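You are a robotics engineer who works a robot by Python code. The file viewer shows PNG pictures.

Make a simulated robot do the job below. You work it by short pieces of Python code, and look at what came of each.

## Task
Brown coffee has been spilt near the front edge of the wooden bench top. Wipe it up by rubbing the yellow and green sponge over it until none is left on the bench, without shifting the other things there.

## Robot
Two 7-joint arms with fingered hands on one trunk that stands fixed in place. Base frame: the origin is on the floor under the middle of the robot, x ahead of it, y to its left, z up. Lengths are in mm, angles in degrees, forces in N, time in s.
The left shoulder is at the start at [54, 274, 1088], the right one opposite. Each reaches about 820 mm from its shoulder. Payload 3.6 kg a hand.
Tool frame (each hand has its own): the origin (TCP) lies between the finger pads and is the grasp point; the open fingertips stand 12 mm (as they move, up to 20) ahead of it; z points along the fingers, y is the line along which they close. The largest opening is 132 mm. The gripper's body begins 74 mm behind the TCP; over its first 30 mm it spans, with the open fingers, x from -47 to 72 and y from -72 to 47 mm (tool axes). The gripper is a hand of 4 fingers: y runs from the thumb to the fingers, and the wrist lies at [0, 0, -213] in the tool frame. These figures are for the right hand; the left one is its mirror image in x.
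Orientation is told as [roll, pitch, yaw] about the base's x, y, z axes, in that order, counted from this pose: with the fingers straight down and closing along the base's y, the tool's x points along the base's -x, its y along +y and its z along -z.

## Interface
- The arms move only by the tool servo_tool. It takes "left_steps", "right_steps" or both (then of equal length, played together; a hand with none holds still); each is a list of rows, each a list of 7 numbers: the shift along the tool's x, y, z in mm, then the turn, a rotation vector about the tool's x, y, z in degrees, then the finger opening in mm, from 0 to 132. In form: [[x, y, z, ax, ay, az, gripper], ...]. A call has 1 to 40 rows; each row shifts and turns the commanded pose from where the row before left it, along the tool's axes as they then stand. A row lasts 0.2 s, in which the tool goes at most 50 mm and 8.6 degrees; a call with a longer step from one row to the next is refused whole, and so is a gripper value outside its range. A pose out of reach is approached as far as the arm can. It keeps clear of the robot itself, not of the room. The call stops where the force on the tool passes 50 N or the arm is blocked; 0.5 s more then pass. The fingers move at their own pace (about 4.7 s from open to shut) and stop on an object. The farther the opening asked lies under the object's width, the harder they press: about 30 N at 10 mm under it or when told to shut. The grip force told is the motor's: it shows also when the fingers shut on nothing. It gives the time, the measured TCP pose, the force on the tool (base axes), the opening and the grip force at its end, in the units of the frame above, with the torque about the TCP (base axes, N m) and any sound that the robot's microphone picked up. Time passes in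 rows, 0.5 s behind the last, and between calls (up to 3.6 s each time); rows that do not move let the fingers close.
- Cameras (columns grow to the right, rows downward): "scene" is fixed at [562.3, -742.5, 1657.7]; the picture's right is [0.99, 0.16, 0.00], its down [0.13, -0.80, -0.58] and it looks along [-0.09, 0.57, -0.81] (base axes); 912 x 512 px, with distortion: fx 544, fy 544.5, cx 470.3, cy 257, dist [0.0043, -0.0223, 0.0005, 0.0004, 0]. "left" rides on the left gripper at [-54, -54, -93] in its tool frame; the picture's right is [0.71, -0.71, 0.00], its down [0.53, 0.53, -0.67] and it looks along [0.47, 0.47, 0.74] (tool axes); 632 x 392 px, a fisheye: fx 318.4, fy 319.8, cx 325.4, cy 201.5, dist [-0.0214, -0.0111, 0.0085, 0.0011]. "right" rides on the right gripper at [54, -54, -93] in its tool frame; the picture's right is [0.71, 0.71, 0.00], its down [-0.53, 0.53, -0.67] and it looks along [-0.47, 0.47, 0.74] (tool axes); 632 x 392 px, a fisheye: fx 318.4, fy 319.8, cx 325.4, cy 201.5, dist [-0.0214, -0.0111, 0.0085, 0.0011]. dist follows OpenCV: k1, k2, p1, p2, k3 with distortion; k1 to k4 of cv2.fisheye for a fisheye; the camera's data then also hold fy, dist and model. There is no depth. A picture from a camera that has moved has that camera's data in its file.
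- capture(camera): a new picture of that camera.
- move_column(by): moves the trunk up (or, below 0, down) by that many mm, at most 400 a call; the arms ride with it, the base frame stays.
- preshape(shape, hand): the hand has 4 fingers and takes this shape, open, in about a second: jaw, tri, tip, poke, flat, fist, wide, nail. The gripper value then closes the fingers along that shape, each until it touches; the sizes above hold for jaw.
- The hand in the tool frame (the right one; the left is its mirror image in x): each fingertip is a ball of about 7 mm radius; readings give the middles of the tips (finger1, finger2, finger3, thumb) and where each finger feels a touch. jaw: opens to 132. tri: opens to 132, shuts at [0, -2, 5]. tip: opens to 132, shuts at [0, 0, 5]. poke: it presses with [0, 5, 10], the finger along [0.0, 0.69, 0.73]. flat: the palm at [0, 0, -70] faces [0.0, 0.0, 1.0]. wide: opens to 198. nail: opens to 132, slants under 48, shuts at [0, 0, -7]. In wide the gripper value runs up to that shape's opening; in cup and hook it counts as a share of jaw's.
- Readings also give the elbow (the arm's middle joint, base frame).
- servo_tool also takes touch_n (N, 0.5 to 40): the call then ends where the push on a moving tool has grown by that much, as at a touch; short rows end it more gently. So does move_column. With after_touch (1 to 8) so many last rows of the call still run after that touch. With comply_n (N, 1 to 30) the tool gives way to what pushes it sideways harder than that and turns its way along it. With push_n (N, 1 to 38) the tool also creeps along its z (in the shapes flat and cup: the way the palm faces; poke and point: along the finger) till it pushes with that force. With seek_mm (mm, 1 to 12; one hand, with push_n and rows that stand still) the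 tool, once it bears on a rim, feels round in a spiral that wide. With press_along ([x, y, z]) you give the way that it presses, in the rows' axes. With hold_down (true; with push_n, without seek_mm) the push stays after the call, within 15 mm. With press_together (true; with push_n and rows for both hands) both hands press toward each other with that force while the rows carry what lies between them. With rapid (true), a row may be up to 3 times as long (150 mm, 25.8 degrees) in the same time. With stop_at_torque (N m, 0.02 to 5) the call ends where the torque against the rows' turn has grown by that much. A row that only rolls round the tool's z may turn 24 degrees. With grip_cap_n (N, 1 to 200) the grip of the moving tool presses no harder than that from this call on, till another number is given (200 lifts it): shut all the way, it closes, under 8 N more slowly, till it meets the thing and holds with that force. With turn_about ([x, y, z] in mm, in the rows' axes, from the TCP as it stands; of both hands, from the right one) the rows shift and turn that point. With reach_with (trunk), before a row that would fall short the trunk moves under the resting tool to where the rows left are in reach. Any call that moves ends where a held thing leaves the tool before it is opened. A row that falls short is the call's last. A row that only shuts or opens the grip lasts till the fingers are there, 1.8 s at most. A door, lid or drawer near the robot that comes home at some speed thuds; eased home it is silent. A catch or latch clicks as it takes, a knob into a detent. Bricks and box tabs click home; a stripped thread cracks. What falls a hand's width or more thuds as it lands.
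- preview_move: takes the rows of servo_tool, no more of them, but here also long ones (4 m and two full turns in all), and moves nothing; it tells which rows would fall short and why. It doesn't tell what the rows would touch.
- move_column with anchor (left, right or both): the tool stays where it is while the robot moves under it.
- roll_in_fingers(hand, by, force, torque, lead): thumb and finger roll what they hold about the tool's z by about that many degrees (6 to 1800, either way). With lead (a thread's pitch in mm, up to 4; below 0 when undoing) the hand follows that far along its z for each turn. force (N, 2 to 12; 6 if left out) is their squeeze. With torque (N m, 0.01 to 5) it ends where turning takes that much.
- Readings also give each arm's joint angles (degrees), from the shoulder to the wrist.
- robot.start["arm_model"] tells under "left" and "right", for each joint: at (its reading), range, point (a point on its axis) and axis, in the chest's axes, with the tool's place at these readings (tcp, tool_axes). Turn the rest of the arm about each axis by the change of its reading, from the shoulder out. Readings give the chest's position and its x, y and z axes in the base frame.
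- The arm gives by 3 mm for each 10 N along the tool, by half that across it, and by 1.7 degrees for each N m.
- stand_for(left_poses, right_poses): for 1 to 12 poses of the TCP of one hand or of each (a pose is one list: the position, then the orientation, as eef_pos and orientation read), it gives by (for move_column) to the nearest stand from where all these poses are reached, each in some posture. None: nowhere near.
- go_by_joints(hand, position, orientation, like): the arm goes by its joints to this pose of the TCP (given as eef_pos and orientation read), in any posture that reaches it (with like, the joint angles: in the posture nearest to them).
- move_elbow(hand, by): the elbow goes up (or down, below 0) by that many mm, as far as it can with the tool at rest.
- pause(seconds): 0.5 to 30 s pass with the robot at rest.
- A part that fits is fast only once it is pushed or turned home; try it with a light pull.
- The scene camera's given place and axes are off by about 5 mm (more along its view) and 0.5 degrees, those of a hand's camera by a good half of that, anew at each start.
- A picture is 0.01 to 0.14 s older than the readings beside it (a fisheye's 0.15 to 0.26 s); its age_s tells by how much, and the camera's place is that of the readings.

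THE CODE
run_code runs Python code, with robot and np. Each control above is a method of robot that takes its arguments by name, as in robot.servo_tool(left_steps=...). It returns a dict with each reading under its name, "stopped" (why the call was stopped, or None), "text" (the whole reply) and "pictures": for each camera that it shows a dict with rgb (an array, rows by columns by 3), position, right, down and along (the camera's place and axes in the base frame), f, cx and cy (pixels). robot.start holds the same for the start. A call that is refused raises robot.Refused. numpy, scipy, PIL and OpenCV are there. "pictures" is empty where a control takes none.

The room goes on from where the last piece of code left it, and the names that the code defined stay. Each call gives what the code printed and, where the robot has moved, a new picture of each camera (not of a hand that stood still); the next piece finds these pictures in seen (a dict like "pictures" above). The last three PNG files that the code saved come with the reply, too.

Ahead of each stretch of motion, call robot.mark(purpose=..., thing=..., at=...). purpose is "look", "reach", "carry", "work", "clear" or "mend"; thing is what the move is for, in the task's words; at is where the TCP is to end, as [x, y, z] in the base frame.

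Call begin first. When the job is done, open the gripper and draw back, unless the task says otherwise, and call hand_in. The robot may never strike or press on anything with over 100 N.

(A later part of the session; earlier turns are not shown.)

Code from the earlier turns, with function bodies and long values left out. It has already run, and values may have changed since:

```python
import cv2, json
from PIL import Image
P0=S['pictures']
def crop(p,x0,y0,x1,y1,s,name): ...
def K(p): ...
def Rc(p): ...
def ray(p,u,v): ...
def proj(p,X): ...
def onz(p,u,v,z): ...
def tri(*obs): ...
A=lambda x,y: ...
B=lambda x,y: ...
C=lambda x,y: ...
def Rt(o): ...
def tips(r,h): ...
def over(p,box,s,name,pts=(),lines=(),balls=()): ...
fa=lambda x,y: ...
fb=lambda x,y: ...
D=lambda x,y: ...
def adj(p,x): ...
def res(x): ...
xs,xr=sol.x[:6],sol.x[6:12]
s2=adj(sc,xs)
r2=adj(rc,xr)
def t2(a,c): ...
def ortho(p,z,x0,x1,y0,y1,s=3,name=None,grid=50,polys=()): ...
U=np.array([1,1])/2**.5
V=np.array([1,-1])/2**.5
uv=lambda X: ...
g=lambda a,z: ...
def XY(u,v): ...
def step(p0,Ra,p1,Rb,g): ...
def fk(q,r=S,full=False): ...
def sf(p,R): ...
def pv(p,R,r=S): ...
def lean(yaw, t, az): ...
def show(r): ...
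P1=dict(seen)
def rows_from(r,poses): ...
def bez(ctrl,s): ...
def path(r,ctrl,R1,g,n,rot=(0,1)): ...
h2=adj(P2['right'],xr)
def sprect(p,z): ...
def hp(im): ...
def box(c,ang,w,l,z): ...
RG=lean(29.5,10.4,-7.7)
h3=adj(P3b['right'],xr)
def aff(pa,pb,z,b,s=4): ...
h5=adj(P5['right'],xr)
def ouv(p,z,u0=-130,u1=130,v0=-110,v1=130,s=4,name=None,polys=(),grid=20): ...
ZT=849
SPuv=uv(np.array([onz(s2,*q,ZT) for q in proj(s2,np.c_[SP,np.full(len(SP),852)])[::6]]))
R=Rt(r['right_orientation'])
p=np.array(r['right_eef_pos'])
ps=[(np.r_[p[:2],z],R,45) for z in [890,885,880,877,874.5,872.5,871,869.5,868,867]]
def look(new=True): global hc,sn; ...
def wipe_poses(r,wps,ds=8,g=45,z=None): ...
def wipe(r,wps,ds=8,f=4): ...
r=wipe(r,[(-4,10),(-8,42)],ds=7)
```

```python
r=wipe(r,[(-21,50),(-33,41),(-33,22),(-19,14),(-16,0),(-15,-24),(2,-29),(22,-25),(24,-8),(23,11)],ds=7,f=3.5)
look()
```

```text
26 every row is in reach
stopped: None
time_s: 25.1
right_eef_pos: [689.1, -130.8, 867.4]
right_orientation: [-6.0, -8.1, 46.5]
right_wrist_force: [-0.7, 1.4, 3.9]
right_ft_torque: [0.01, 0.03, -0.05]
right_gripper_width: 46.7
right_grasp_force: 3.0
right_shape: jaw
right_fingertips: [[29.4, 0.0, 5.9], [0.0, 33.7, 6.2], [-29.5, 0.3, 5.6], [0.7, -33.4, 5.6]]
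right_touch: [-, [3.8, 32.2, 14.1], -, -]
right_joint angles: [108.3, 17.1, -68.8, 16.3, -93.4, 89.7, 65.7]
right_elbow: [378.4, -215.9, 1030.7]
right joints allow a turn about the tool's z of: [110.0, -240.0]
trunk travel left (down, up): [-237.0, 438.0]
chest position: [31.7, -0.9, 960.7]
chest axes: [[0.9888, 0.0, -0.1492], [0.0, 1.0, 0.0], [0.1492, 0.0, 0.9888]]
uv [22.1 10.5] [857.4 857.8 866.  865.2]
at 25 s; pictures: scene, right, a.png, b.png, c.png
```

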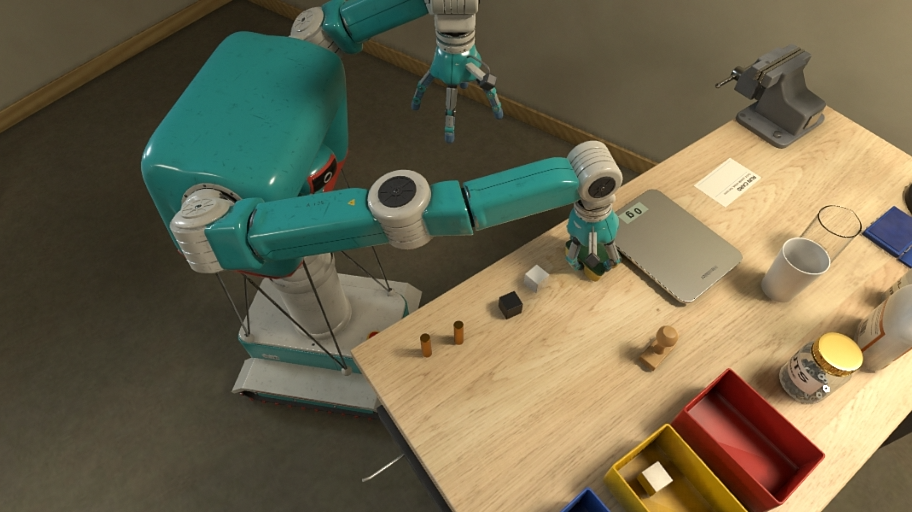

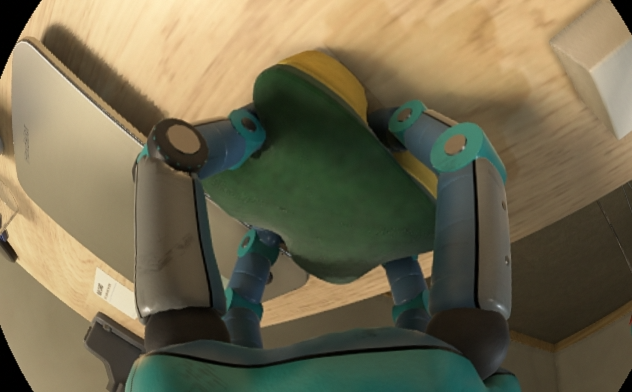

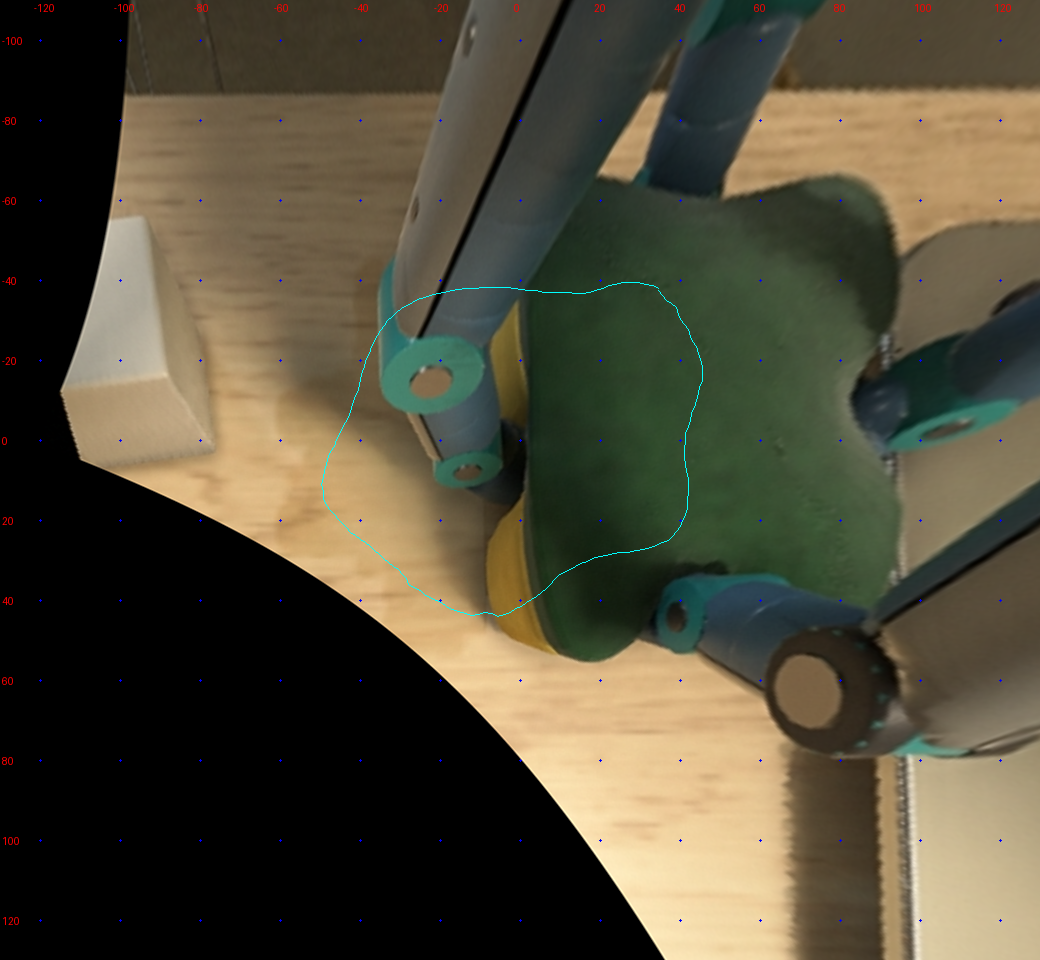

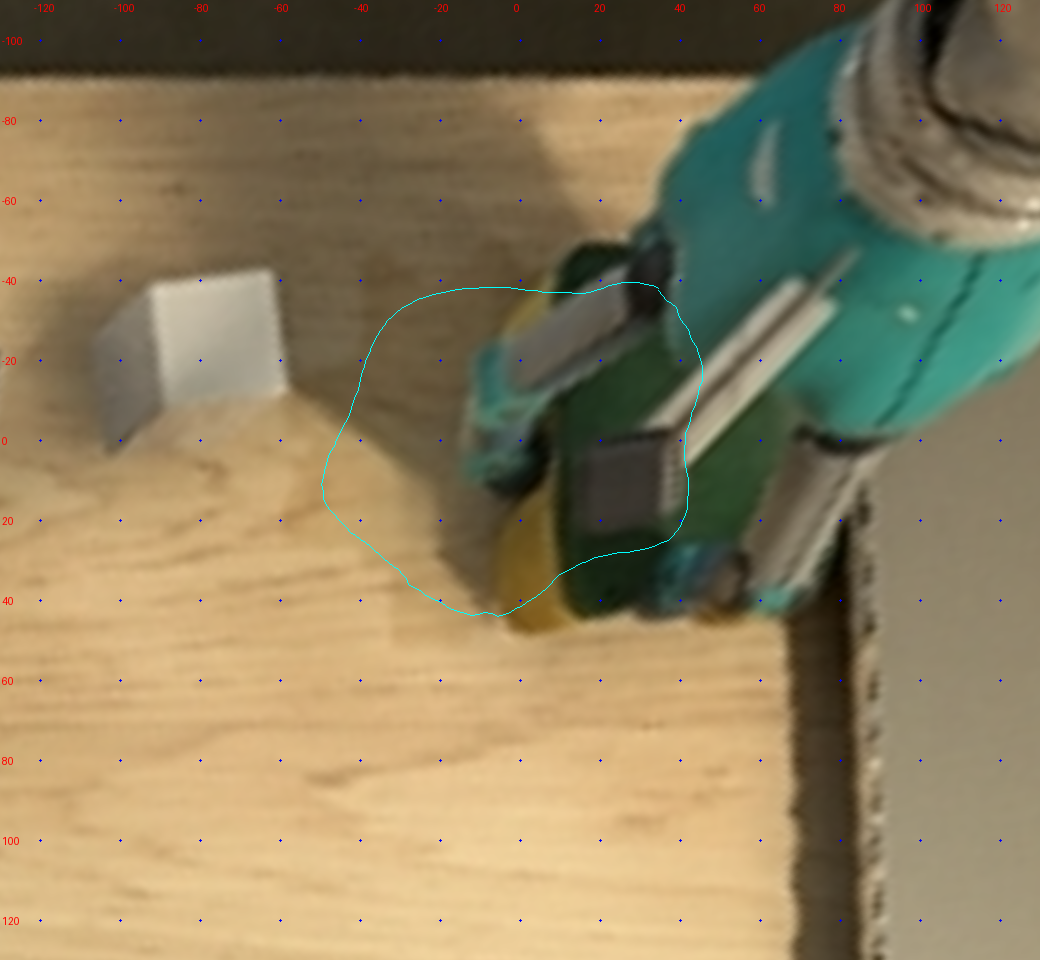

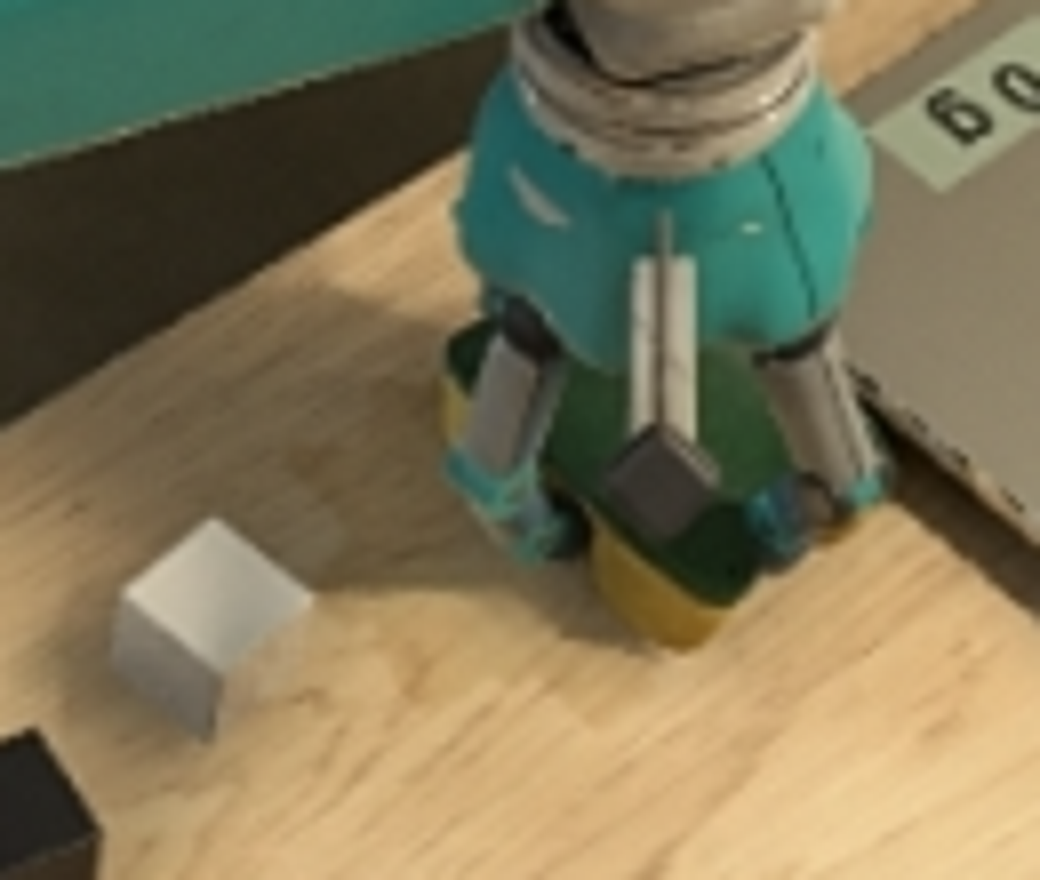

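```python
sn_prev=sn;hc_prev=hc
r=wipe(r,[(12,21),(3,8),(0,-21),(-13,-22),(-16,0),(-19,14),(-33,22),(-34,42),(-26,58)],ds=8,f=3)
look()
```

```text
21 every row is in reach
stopped: None
time_s: 29.8
right_eef_pos: [689.2, -198.0, 868.2]
right_orientation: [-6.1, -8.0, 46.4]
right_wrist_force: [-2.1, 0.5, 2.7]
right_ft_torque: [-0.04, -0.02, -0.06]
right_gripper_width: 46.3
right_grasp_force: 4.7
right_shape: jaw
right_fingertips: [[28.0, -0.1, 4.7], [0.0, 33.7, 6.2], [-27.5, -0.5, 4.8], [0.1, -32.8, 5.9]]
right_joint angles: [103.5, 31.4, -68.5, 34.5, -92.8, 90.6, 68.9]
right_elbow: [383.4, -296.6, 1028.7]
right joints allow a turn about the tool's z of: [100.0, -240.0]
trunk travel left (down, up): [-237.0, 438.0]
chest position: [31.6, -0.9, 960.7]
chest axes: [[0.9888, 0.0, -0.1491], [0.0, 1.0, 0.0001], [0.1491, 0.0, 0.9888]]
uv [-25.3  58.1] [859.7 858.5 867.4 865.8]
at 30 s; pictures: scene, right, a.png, b.png, c.png
```

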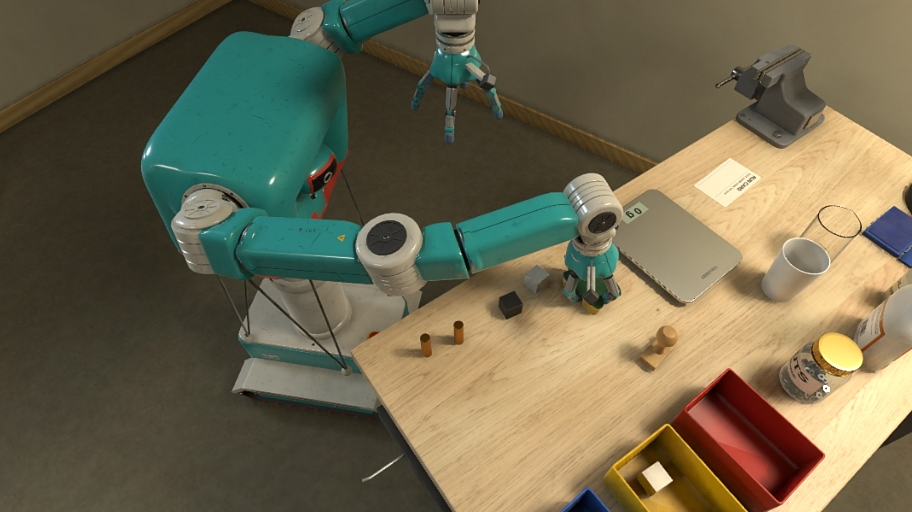

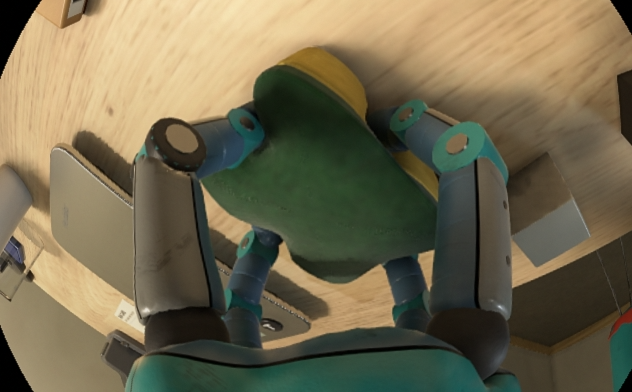

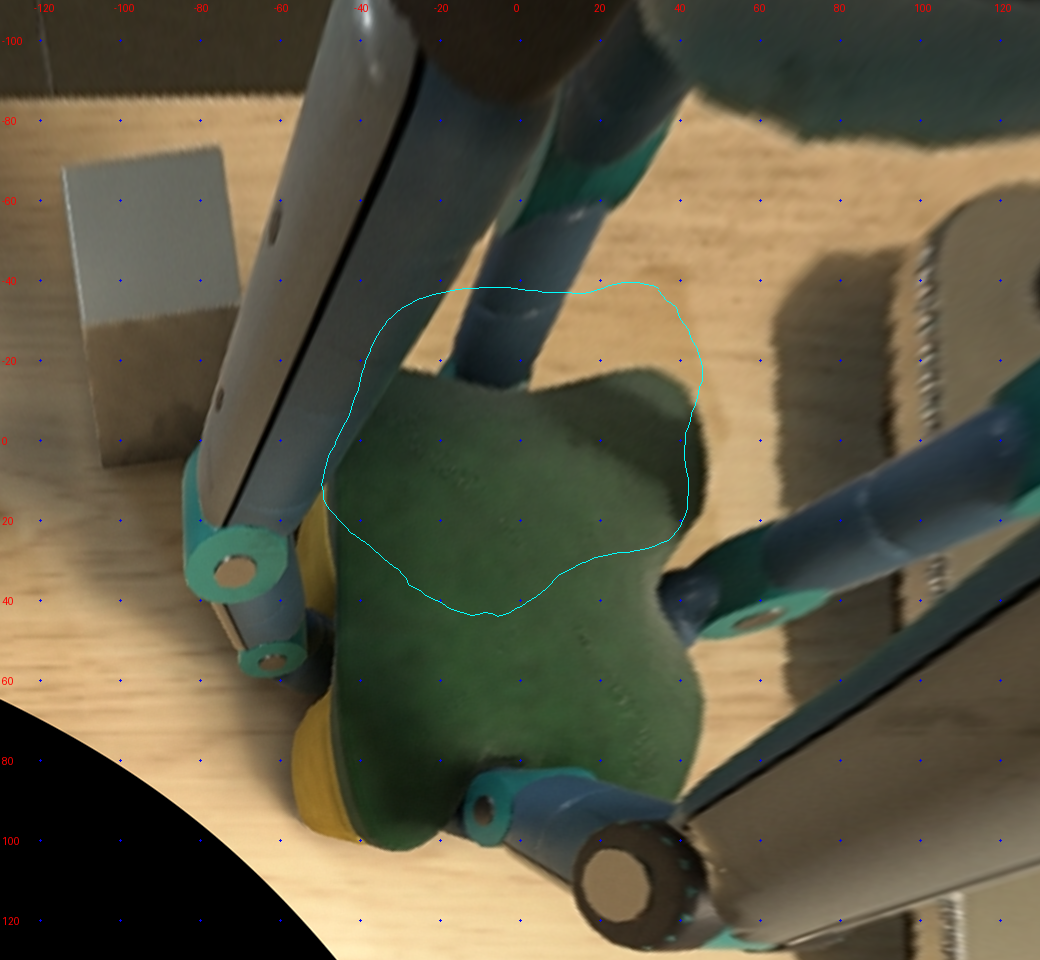

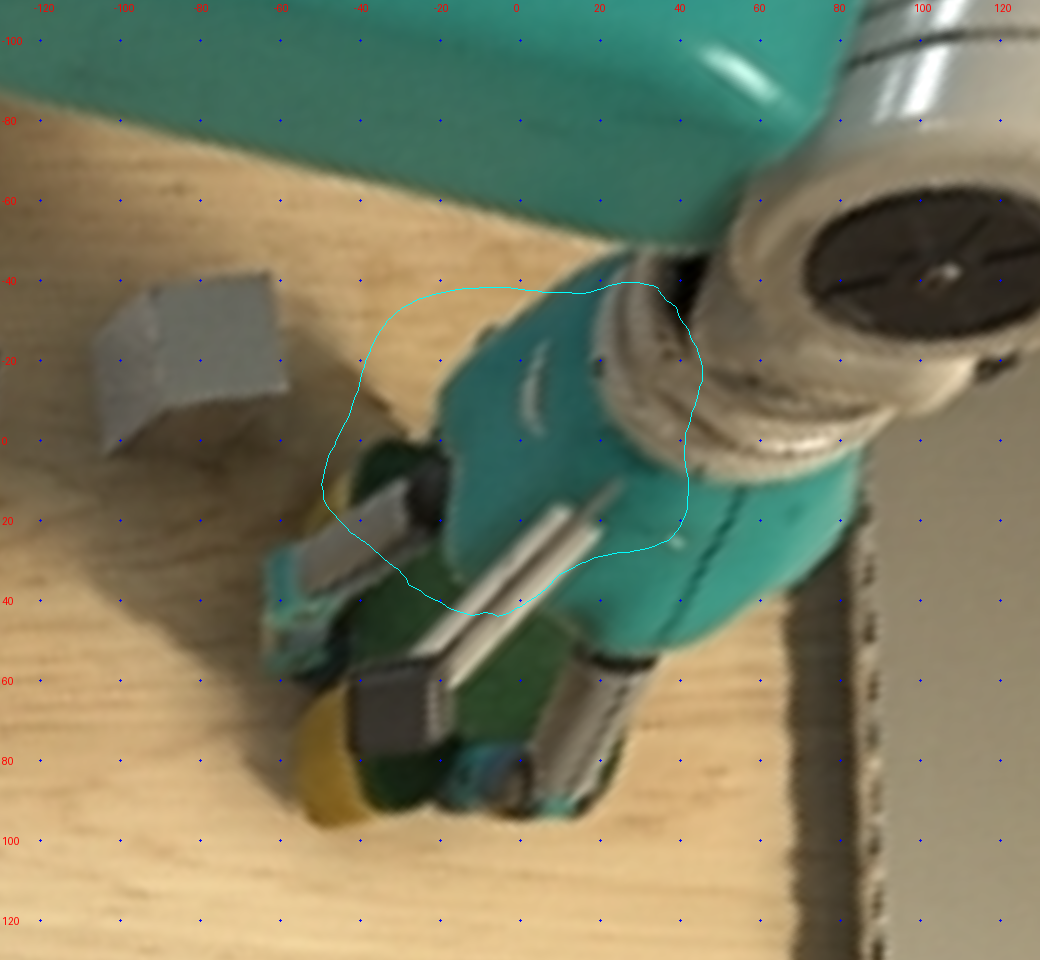

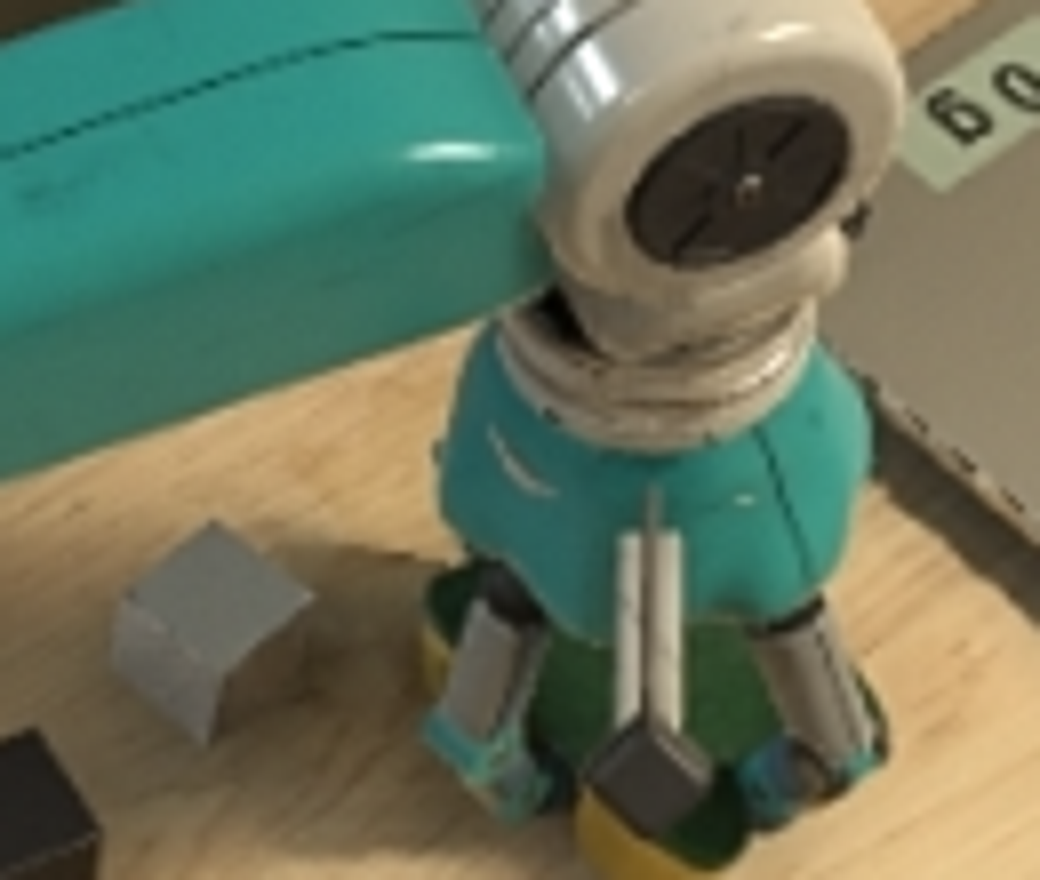

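```python
robot.mark(purpose='carry',thing='sponge',at=[631.5,-459.6,872])
p=np.array(r['right_eef_pos'])
ps=path(r,[[p[0]-2,p[1]-4,915],[668,-265,920],[650,-330,920]],lean(39,10.4,1.8),45,8,rot=(.2,1))
rows=rows_from(r,ps);t=robot.preview_move(right_steps=rows)['text'];print(t)
if t.startswith('every'):
    r=robot.servo_tool(right_steps=rows);show(r);look();ouv(hc,ZT,name='a.png');crop(hc,240,240,420,350,6,'c.png')
```

```text
every row is in reach
right fingertips at the last pose, as now bent (base frame): [[631.0, -349.0, 909.0], [632.0, -305.0, 909.0], [674.0, -313.0, 918.0], [673.0, -357.0, 916.0]]
stopped: None
time_s: 31.9
right_eef_pos: [651.1, -331.2, 920.1]
right_orientation: [-6.2, -8.0, 39.6]
right_wrist_force: [0.3, -0.5, -0.1]
right_ft_torque: [-0.04, 0.01, -0.01]
right_gripper_width: 47.0
right_grasp_force: 5.7
right_shape: jaw
right_fingertips: [[29.2, 0.0, 5.6], [0.0, 33.7, 6.2], [-28.8, 0.0, 6.5], [0.0, -34.3, 6.0]]
right_joint angles: [101.5, 53.8, -66.4, 53.6, -90.4, 96.5, 73.1]
right_elbow: [345.4, -415.2, 1052.9]
right joints allow a turn about the tool's z of: [100.0, -240.0]
trunk travel left (down, up): [-238.0, 438.0]
chest position: [32.2, -0.8, 960.6]
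chest axes: [[0.9887, 0.0, -0.1498], [0.0, 1.0, -0.0001], [0.1498, 0.0001, 0.9887]]
at 32 s; pictures: scene, right, b.png, a.png, c.png
```

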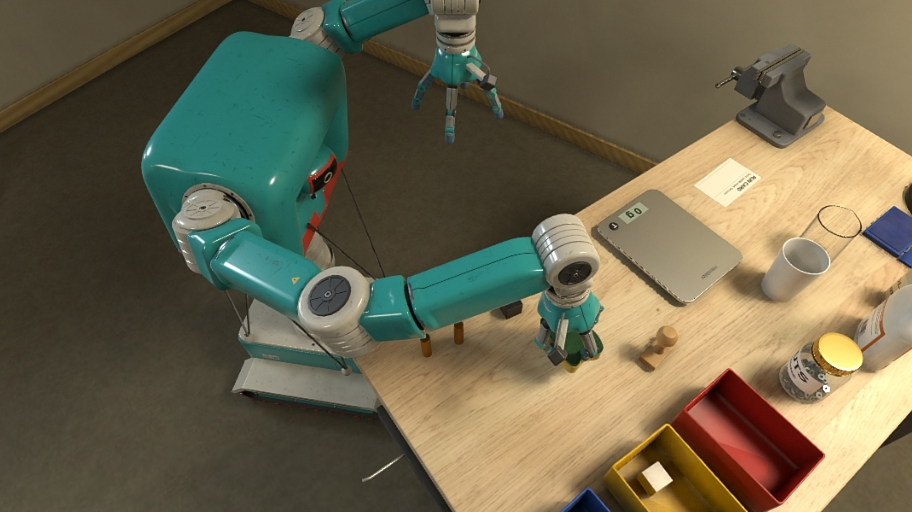

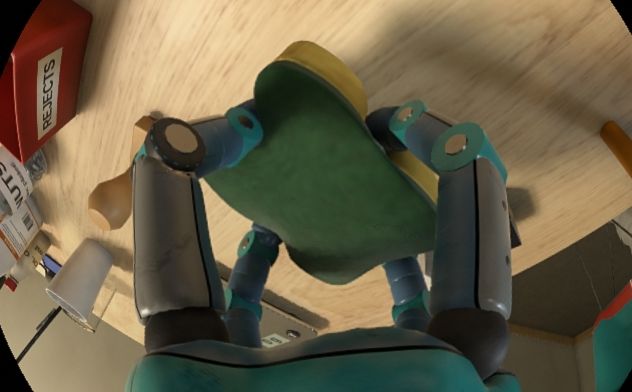

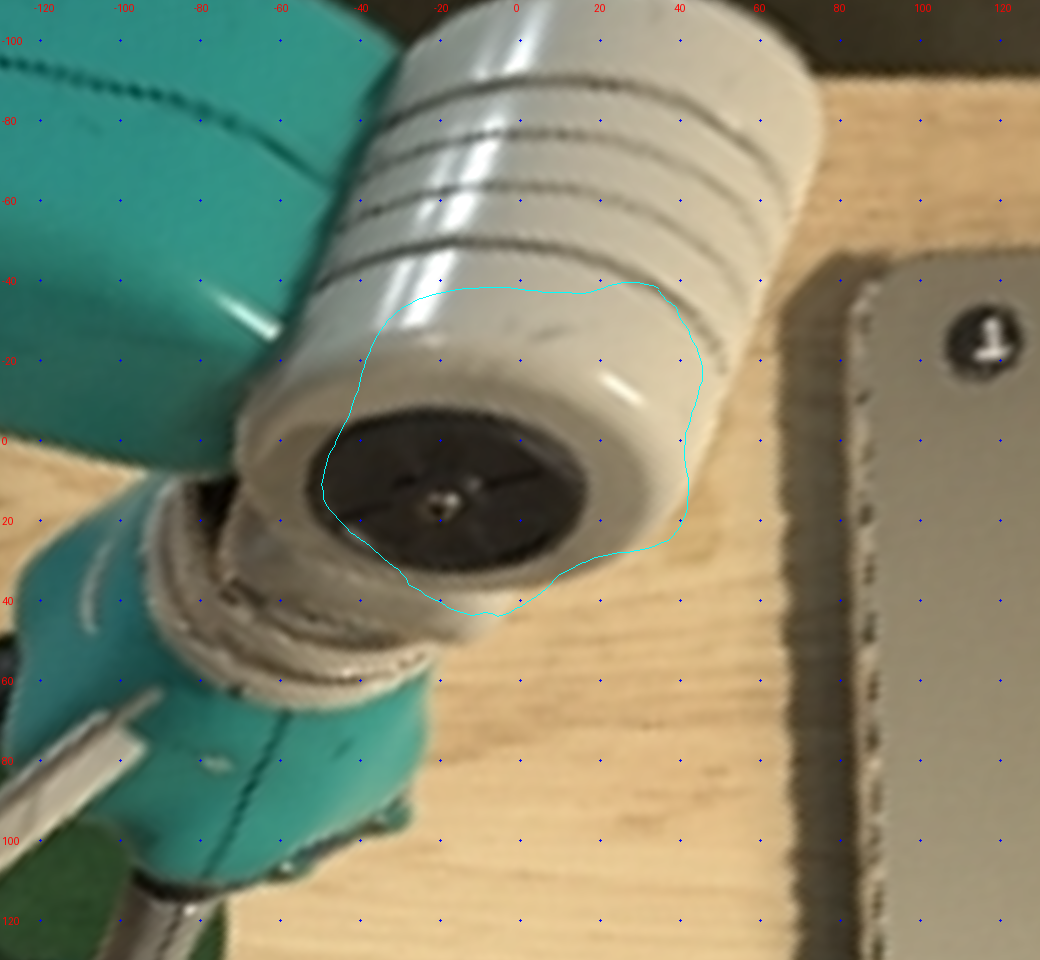

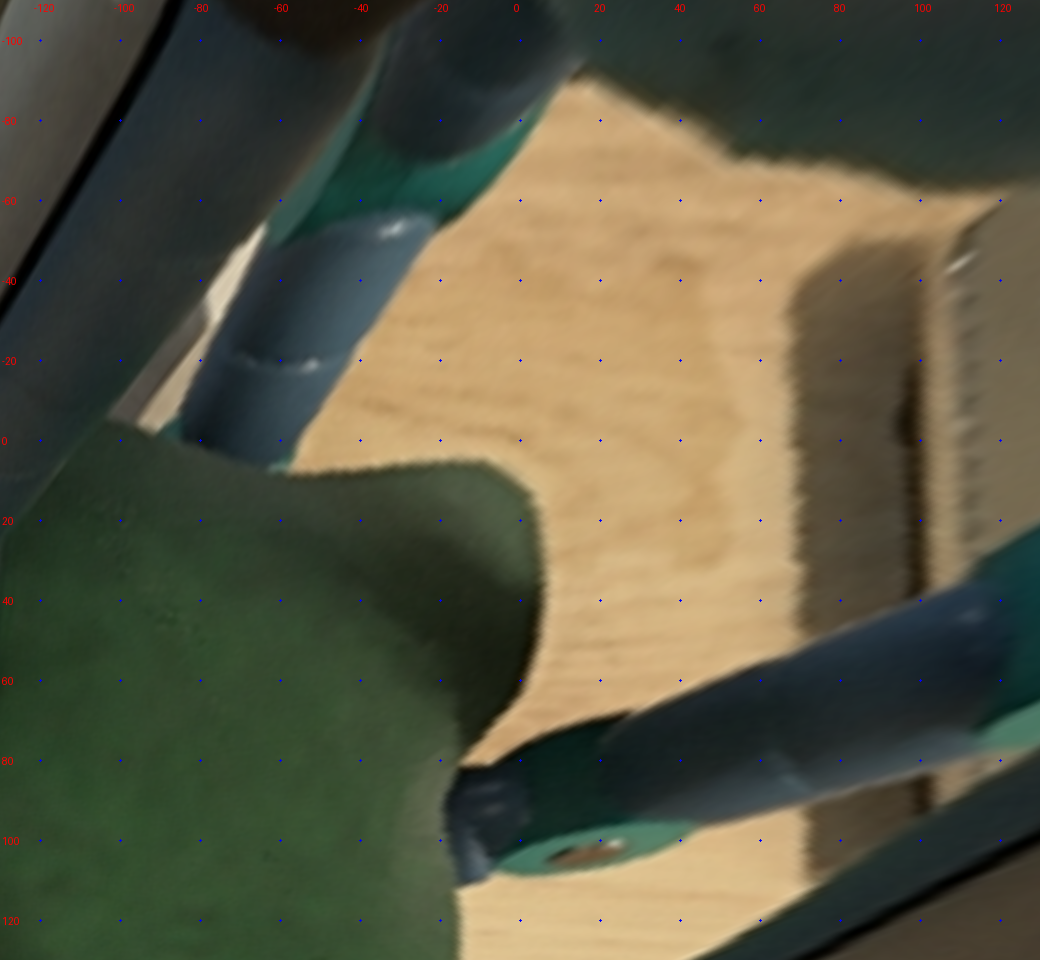

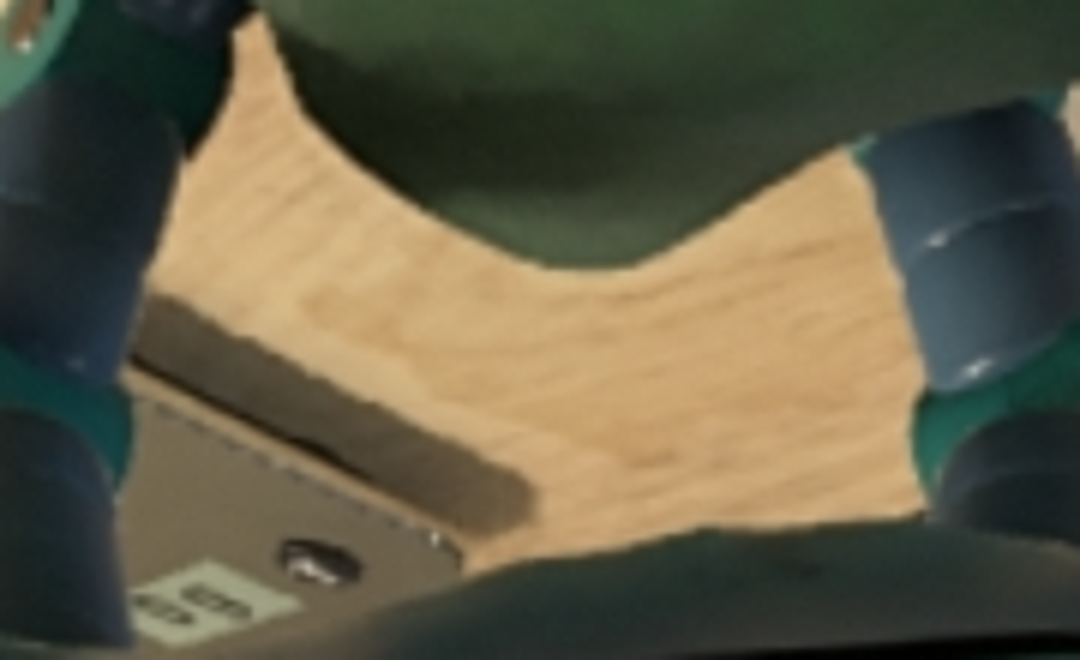

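```python
h_mid=hc;s_mid=sn
ps=path(r,[[638,-410,920],[631.5,-459.6,918],[631.5,-459.6,884]],RG,45,8,rot=(0,.8))
rows=rows_from(r,ps);t=robot.preview_move(right_steps=rows)['text'];print(t)
if t.startswith('every'):
    r=robot.servo_tool(right_steps=rows);show(r);look()
    im=ouv(sn,ZT,name='a.png').astype(float)
    ra=im[...,2]/np.maximum(im[...,0],1);Image.fromarray(np.clip((ra-.45)/.25*255,0,255).astype(np.uint8)).save('b.png')
    Image.fromarray(np.hstack([np.clip(ouv(q,ZT,40,150,-70,200,3)*1.6,0,255).astype(np.uint8) for q in (r2,h2,h3,h_mid,hc)])).save('c.png')
```

```text
every row is in reach
right fingertips at the last pose, as now bent (base frame): [[608.0, -474.0, 872.0], [617.0, -431.0, 872.0], [658.0, -445.0, 880.0], [650.0, -490.0, 880.0]]
stopped: None
time_s: 34.0
right_eef_pos: [632.5, -458.7, 881.9]
right_orientation: [-6.3, -8.5, 30.2]
right_wrist_force: [0.7, -0.1, 0.1]
right_ft_torque: [0.03, 0.01, -0.02]
right_gripper_width: 47.5
right_grasp_force: 4.8
right_shape: jaw
right_fingertips: [[29.4, 0.5, 4.7], [-0.7, 33.5, 6.6], [-28.8, 0.0, 6.5], [0.0, -34.3, 6.0]]
right_joint angles: [93.5, 65.7, -66.0, 54.6, -90.4, 92.1, 70.0]
right_elbow: [308.9, -474.9, 1030.0]
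right joints allow a turn about the tool's z of: [100.0, -240.0]
trunk travel left (down, up): [-238.0, 438.0]
chest position: [32.1, -1.0, 960.6]
chest axes: [[0.9887, 0.0, -0.1496], [0.0, 1.0, 0.0001], [0.1496, -0.0001, 0.9887]]
at 34 s; pictures: scene, right, a.png, b.png, c.png
```

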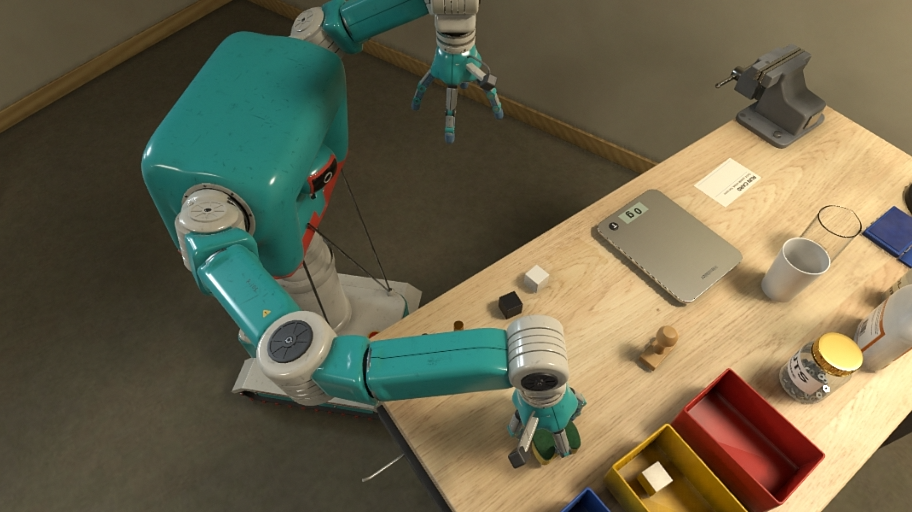

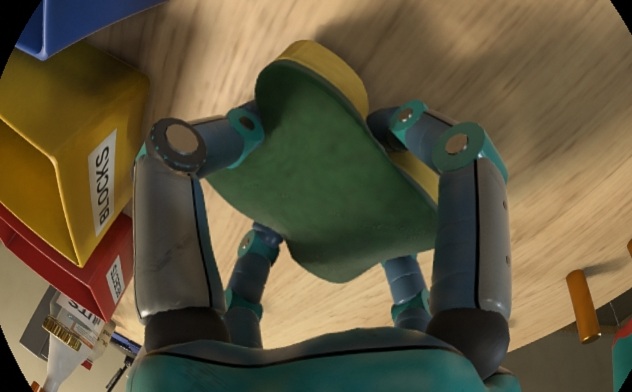

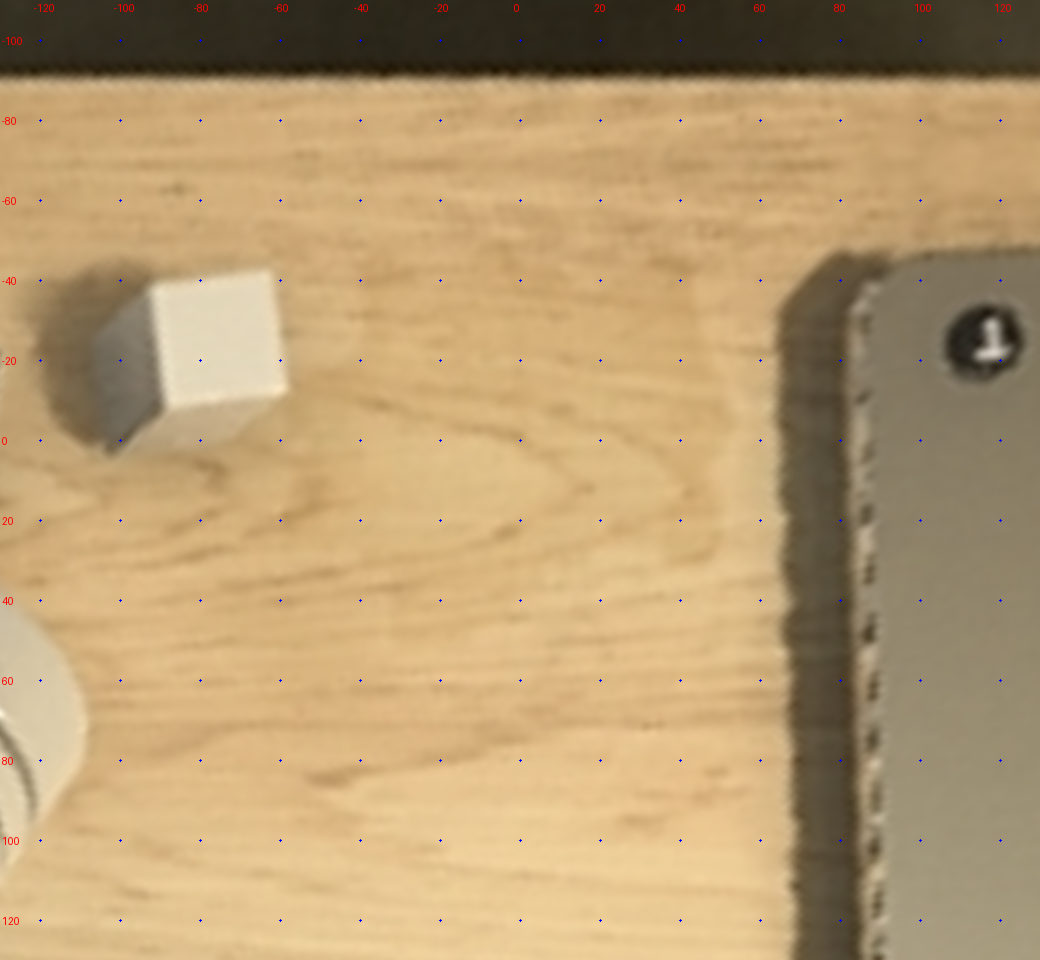

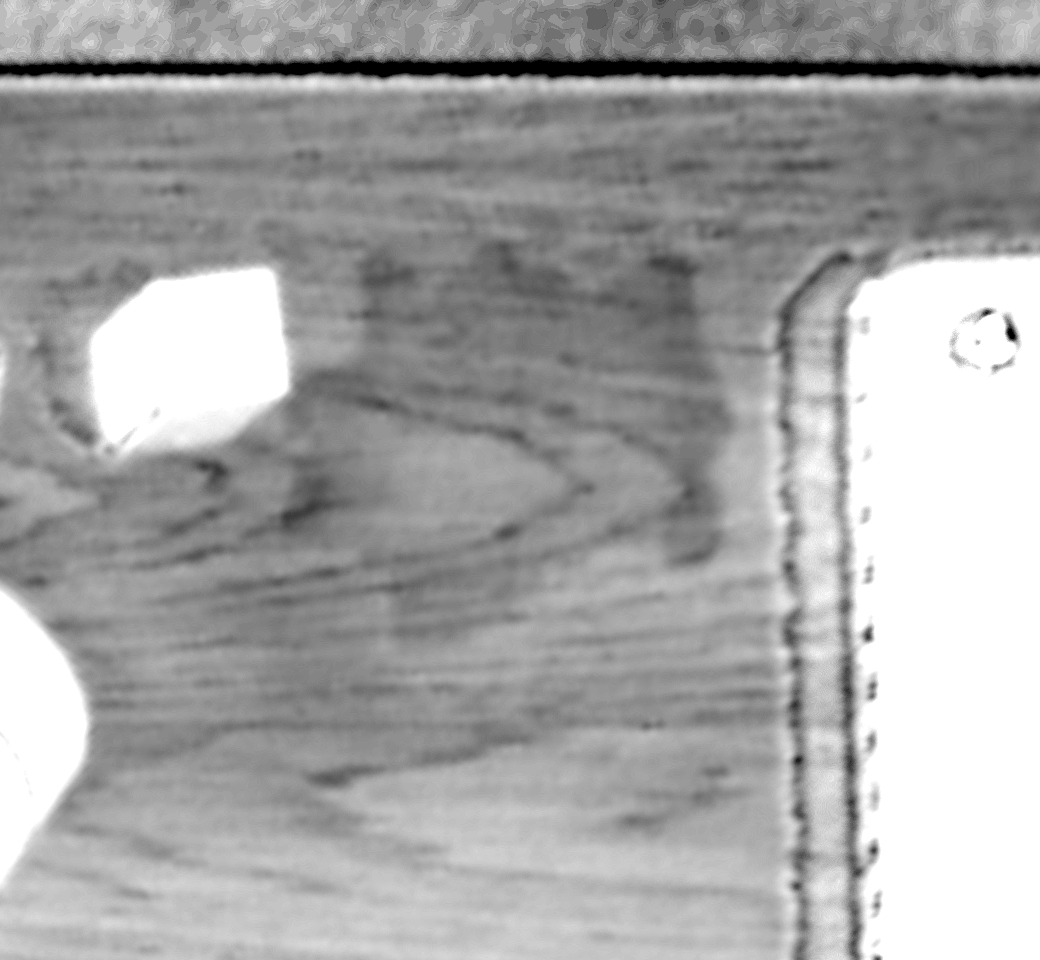

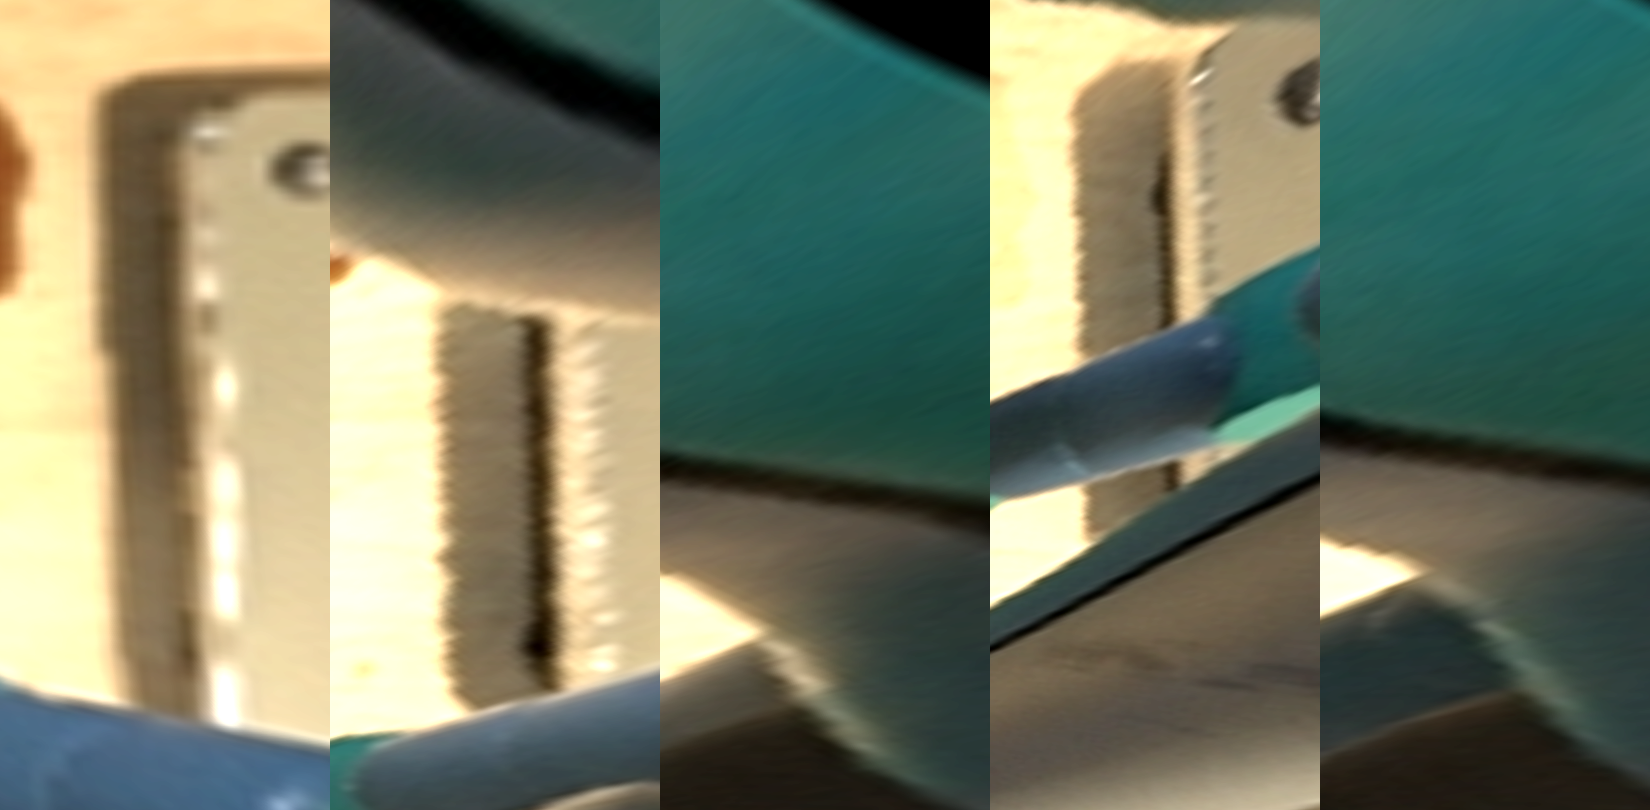

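```python
def avg(n=6):
    ps=[robot.capture(camera='scene')['pictures']['scene'] for _ in range(n)]
    q=adj(ps[0],xs);q['rgb']=np.mean([p['rgb'] for p in ps],0).astype(np.float32);return q
def lr(q):
    im=cv2.GaussianBlur(ouv(q,ZT).astype(np.float32),(0,0),4);return np.log((im[...,2]+1)/(im[...,0]+1))
base=dict(s2);base['rgb']=np.mean([P0['scene']['rgb'],P1['scene']['rgb']],0).astype(np.float32)
L0=lr(base)
def at(L,u,v,w=2.5): return L[int((v+110-w)*4):int((v+110+w)*4),int((u+130-w)*4):int((u+130+w)*4)].mean()
spots=[(45,27),(47,-3),(-54,19),(-25,46),(-35,-41),(-3,-44),(40,-42)]
def rep(q,nm):
    Dm=lr(q)-L0;Dm-=at(Dm,45,110,8);print(nm,[round(float(at(Dm,*s)),3) for s in spots]);return Dm
rep(sn_prev,'t25');rep(s_mid,'t32');q1=avg();D1=rep(q1,'t34')
r=robot.pause(seconds=8);print(r['time_s'])
q2=avg();D2=rep(q2,'later')
Image.fromarray(np.clip(np.hstack([D1,D2])[:,:]*1000+160,0,255).astype(np.uint8)).resize((1560,720)).save('a.png')
print('centre change',at(D2-D1,0,0,20),'original spill',at(-D1,0,0,20))
```

```text
t25 [0.861, 0.296, -0.067, -0.055, -0.024, 0.0, 0.833]
t32 [-0.077, 0.172, 0.235, 0.136, 0.575, 0.431, 0.343]
t34 [-0.07, -0.063, -0.052, -0.036, -0.055, -0.046, -0.052]
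42.0
later [-0.027, -0.018, -0.01, -0.004, -0.014, -0.011, -0.019]
centre change 0.029924922 original spill -1.885605
at 42 s; pictures: scene, a.png
```

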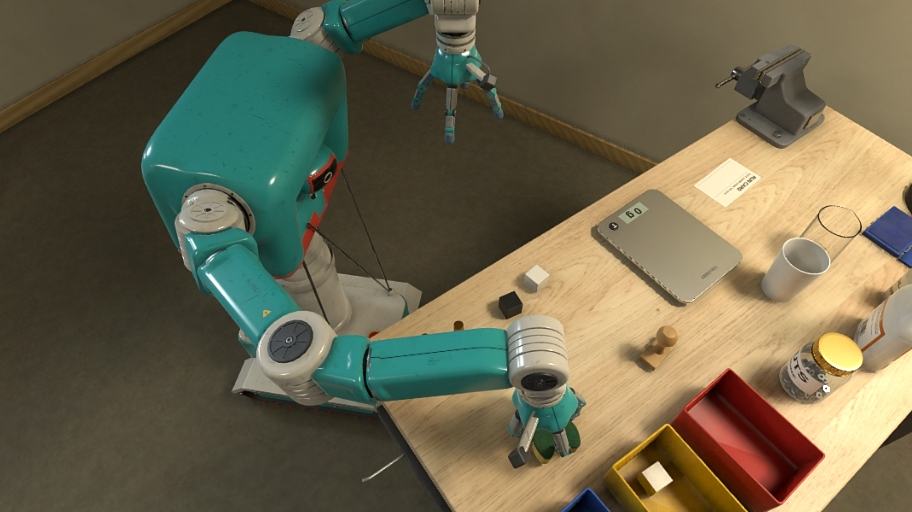

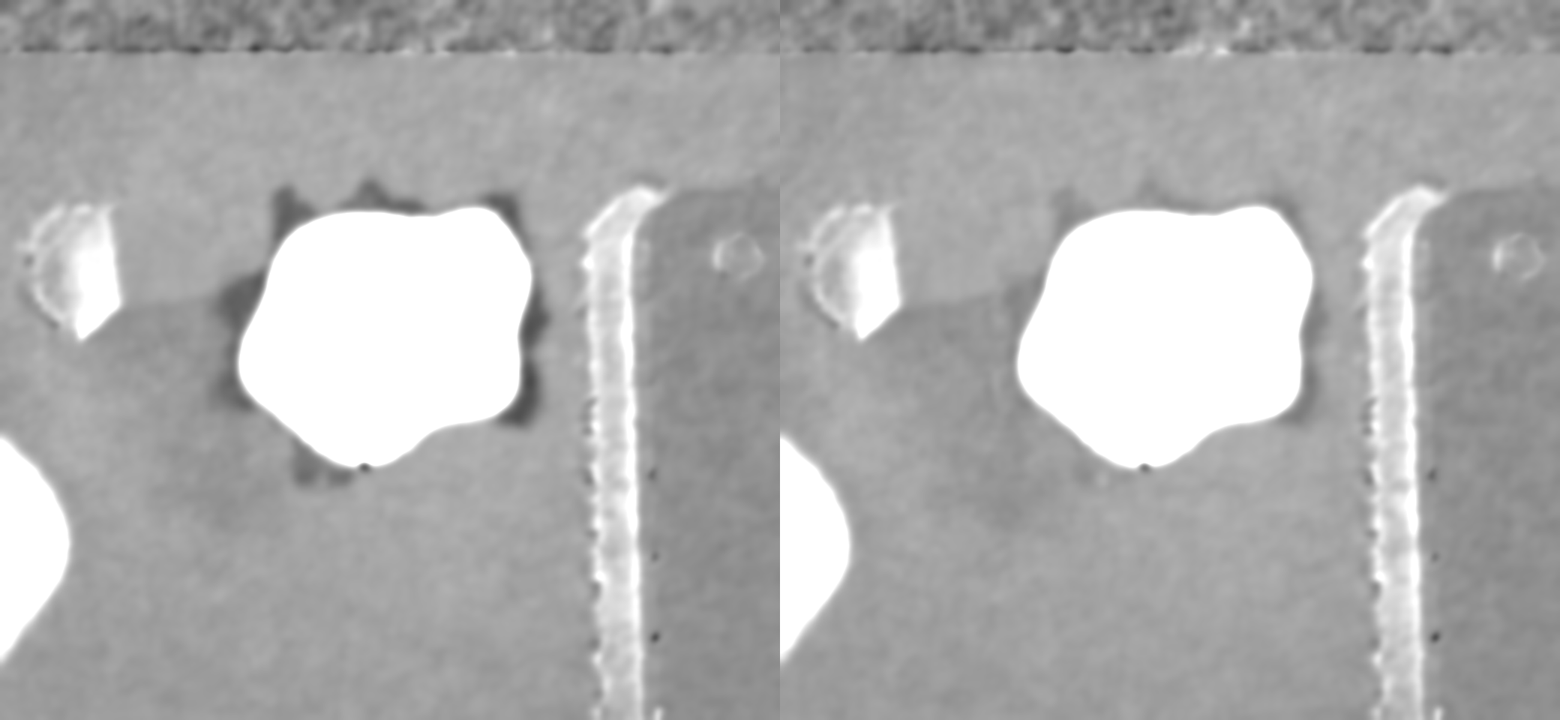

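```python
robot.mark(purpose='carry',thing='sponge',at=[632,-459.3,872])
r=robot.servo_tool(right_steps=rows_from(r,path(r,[[632,-459.3,872]],Rt(r['right_orientation']),45,3)),touch_n=3);show(r)
robot.mark(purpose='clear',thing='sponge',at=[560,-455,1000])
r=robot.servo_tool(right_steps=[[0,0,0,0,0,0,80]]+[[*map(float,Rt(r['right_orientation']).T@np.array([0,0,1.])),0,0,0,116]]*7);show(r);print(tips(r,'right').round(1))
```

```text
stopped: None
time_s: 43.1
right_eef_pos: [630.4, -459.9, 873.2]
right_orientation: [-6.4, -8.5, 30.2]
right_wrist_force: [-0.3, 0.4, 0.5]
right_ft_torque: [-0.01, 0.01, 0.0]
right_gripper_width: 44.6
right_grasp_force: 2.0
right_shape: jaw
right_fingertips: [[27.6, 0.8, 6.2], [-0.1, 31.3, 6.5], [-27.7, -0.1, 6.0], [-1.3, -32.7, 5.9]]
right_joint angles: [92.2, 66.3, -65.9, 56.0, -90.3, 91.0, 70.6]
right_elbow: [305.4, -476.9, 1027.3]
right joints allow a turn about the tool's z of: [100.0, -240.0]
trunk travel left (down, up): [-238.0, 438.0]
chest position: [32.0, -0.9, 960.7]
chest axes: [[0.9888, 0.0, -0.1496], [0.0, 1.0, 0.0], [0.1496, 0.0, 0.9888]]
stopped: None
time_s: 46.0
right_eef_pos: [629.5, -458.9, 878.6]
right_orientation: [-6.3, -8.5, 30.2]
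right_wrist_force: [-0.3, -0.4, -0.4]
right_ft_torque: [-0.01, 0.03, 0.0]
right_gripper_width: 116.1
right_grasp_force: 0.1
right_shape: jaw
right_fingertips: [[64.7, 0.0, 5.4], [0.1, 65.4, 5.6], [-64.0, 0.0, 4.6], [-0.1, -64.2, 5.1]]
right_joint angles: [93.1, 66.0, -65.9, 55.0, -90.4, 91.8, 70.0]
right_elbow: [309.3, -475.9, 1030.1]
right joints allow a turn about the tool's z of: [100.0, -240.0]
trunk travel left (down, up): [-238.0, 438.0]
chest position: [32.1, -0.9, 960.6]
chest axes: [[0.9887, 0.0, -0.1497], [0.0, 1.0, 0.0], [0.1497, -0.0001, 0.9887]]
[[ 575.2 -491.2  863.7]
 [ 598.7 -402.4  866. ]
 [ 685.  -427.2  883.5]
 [ 661.7 -514.6  880.6]]
at 46 s; pictures: scene, right
```

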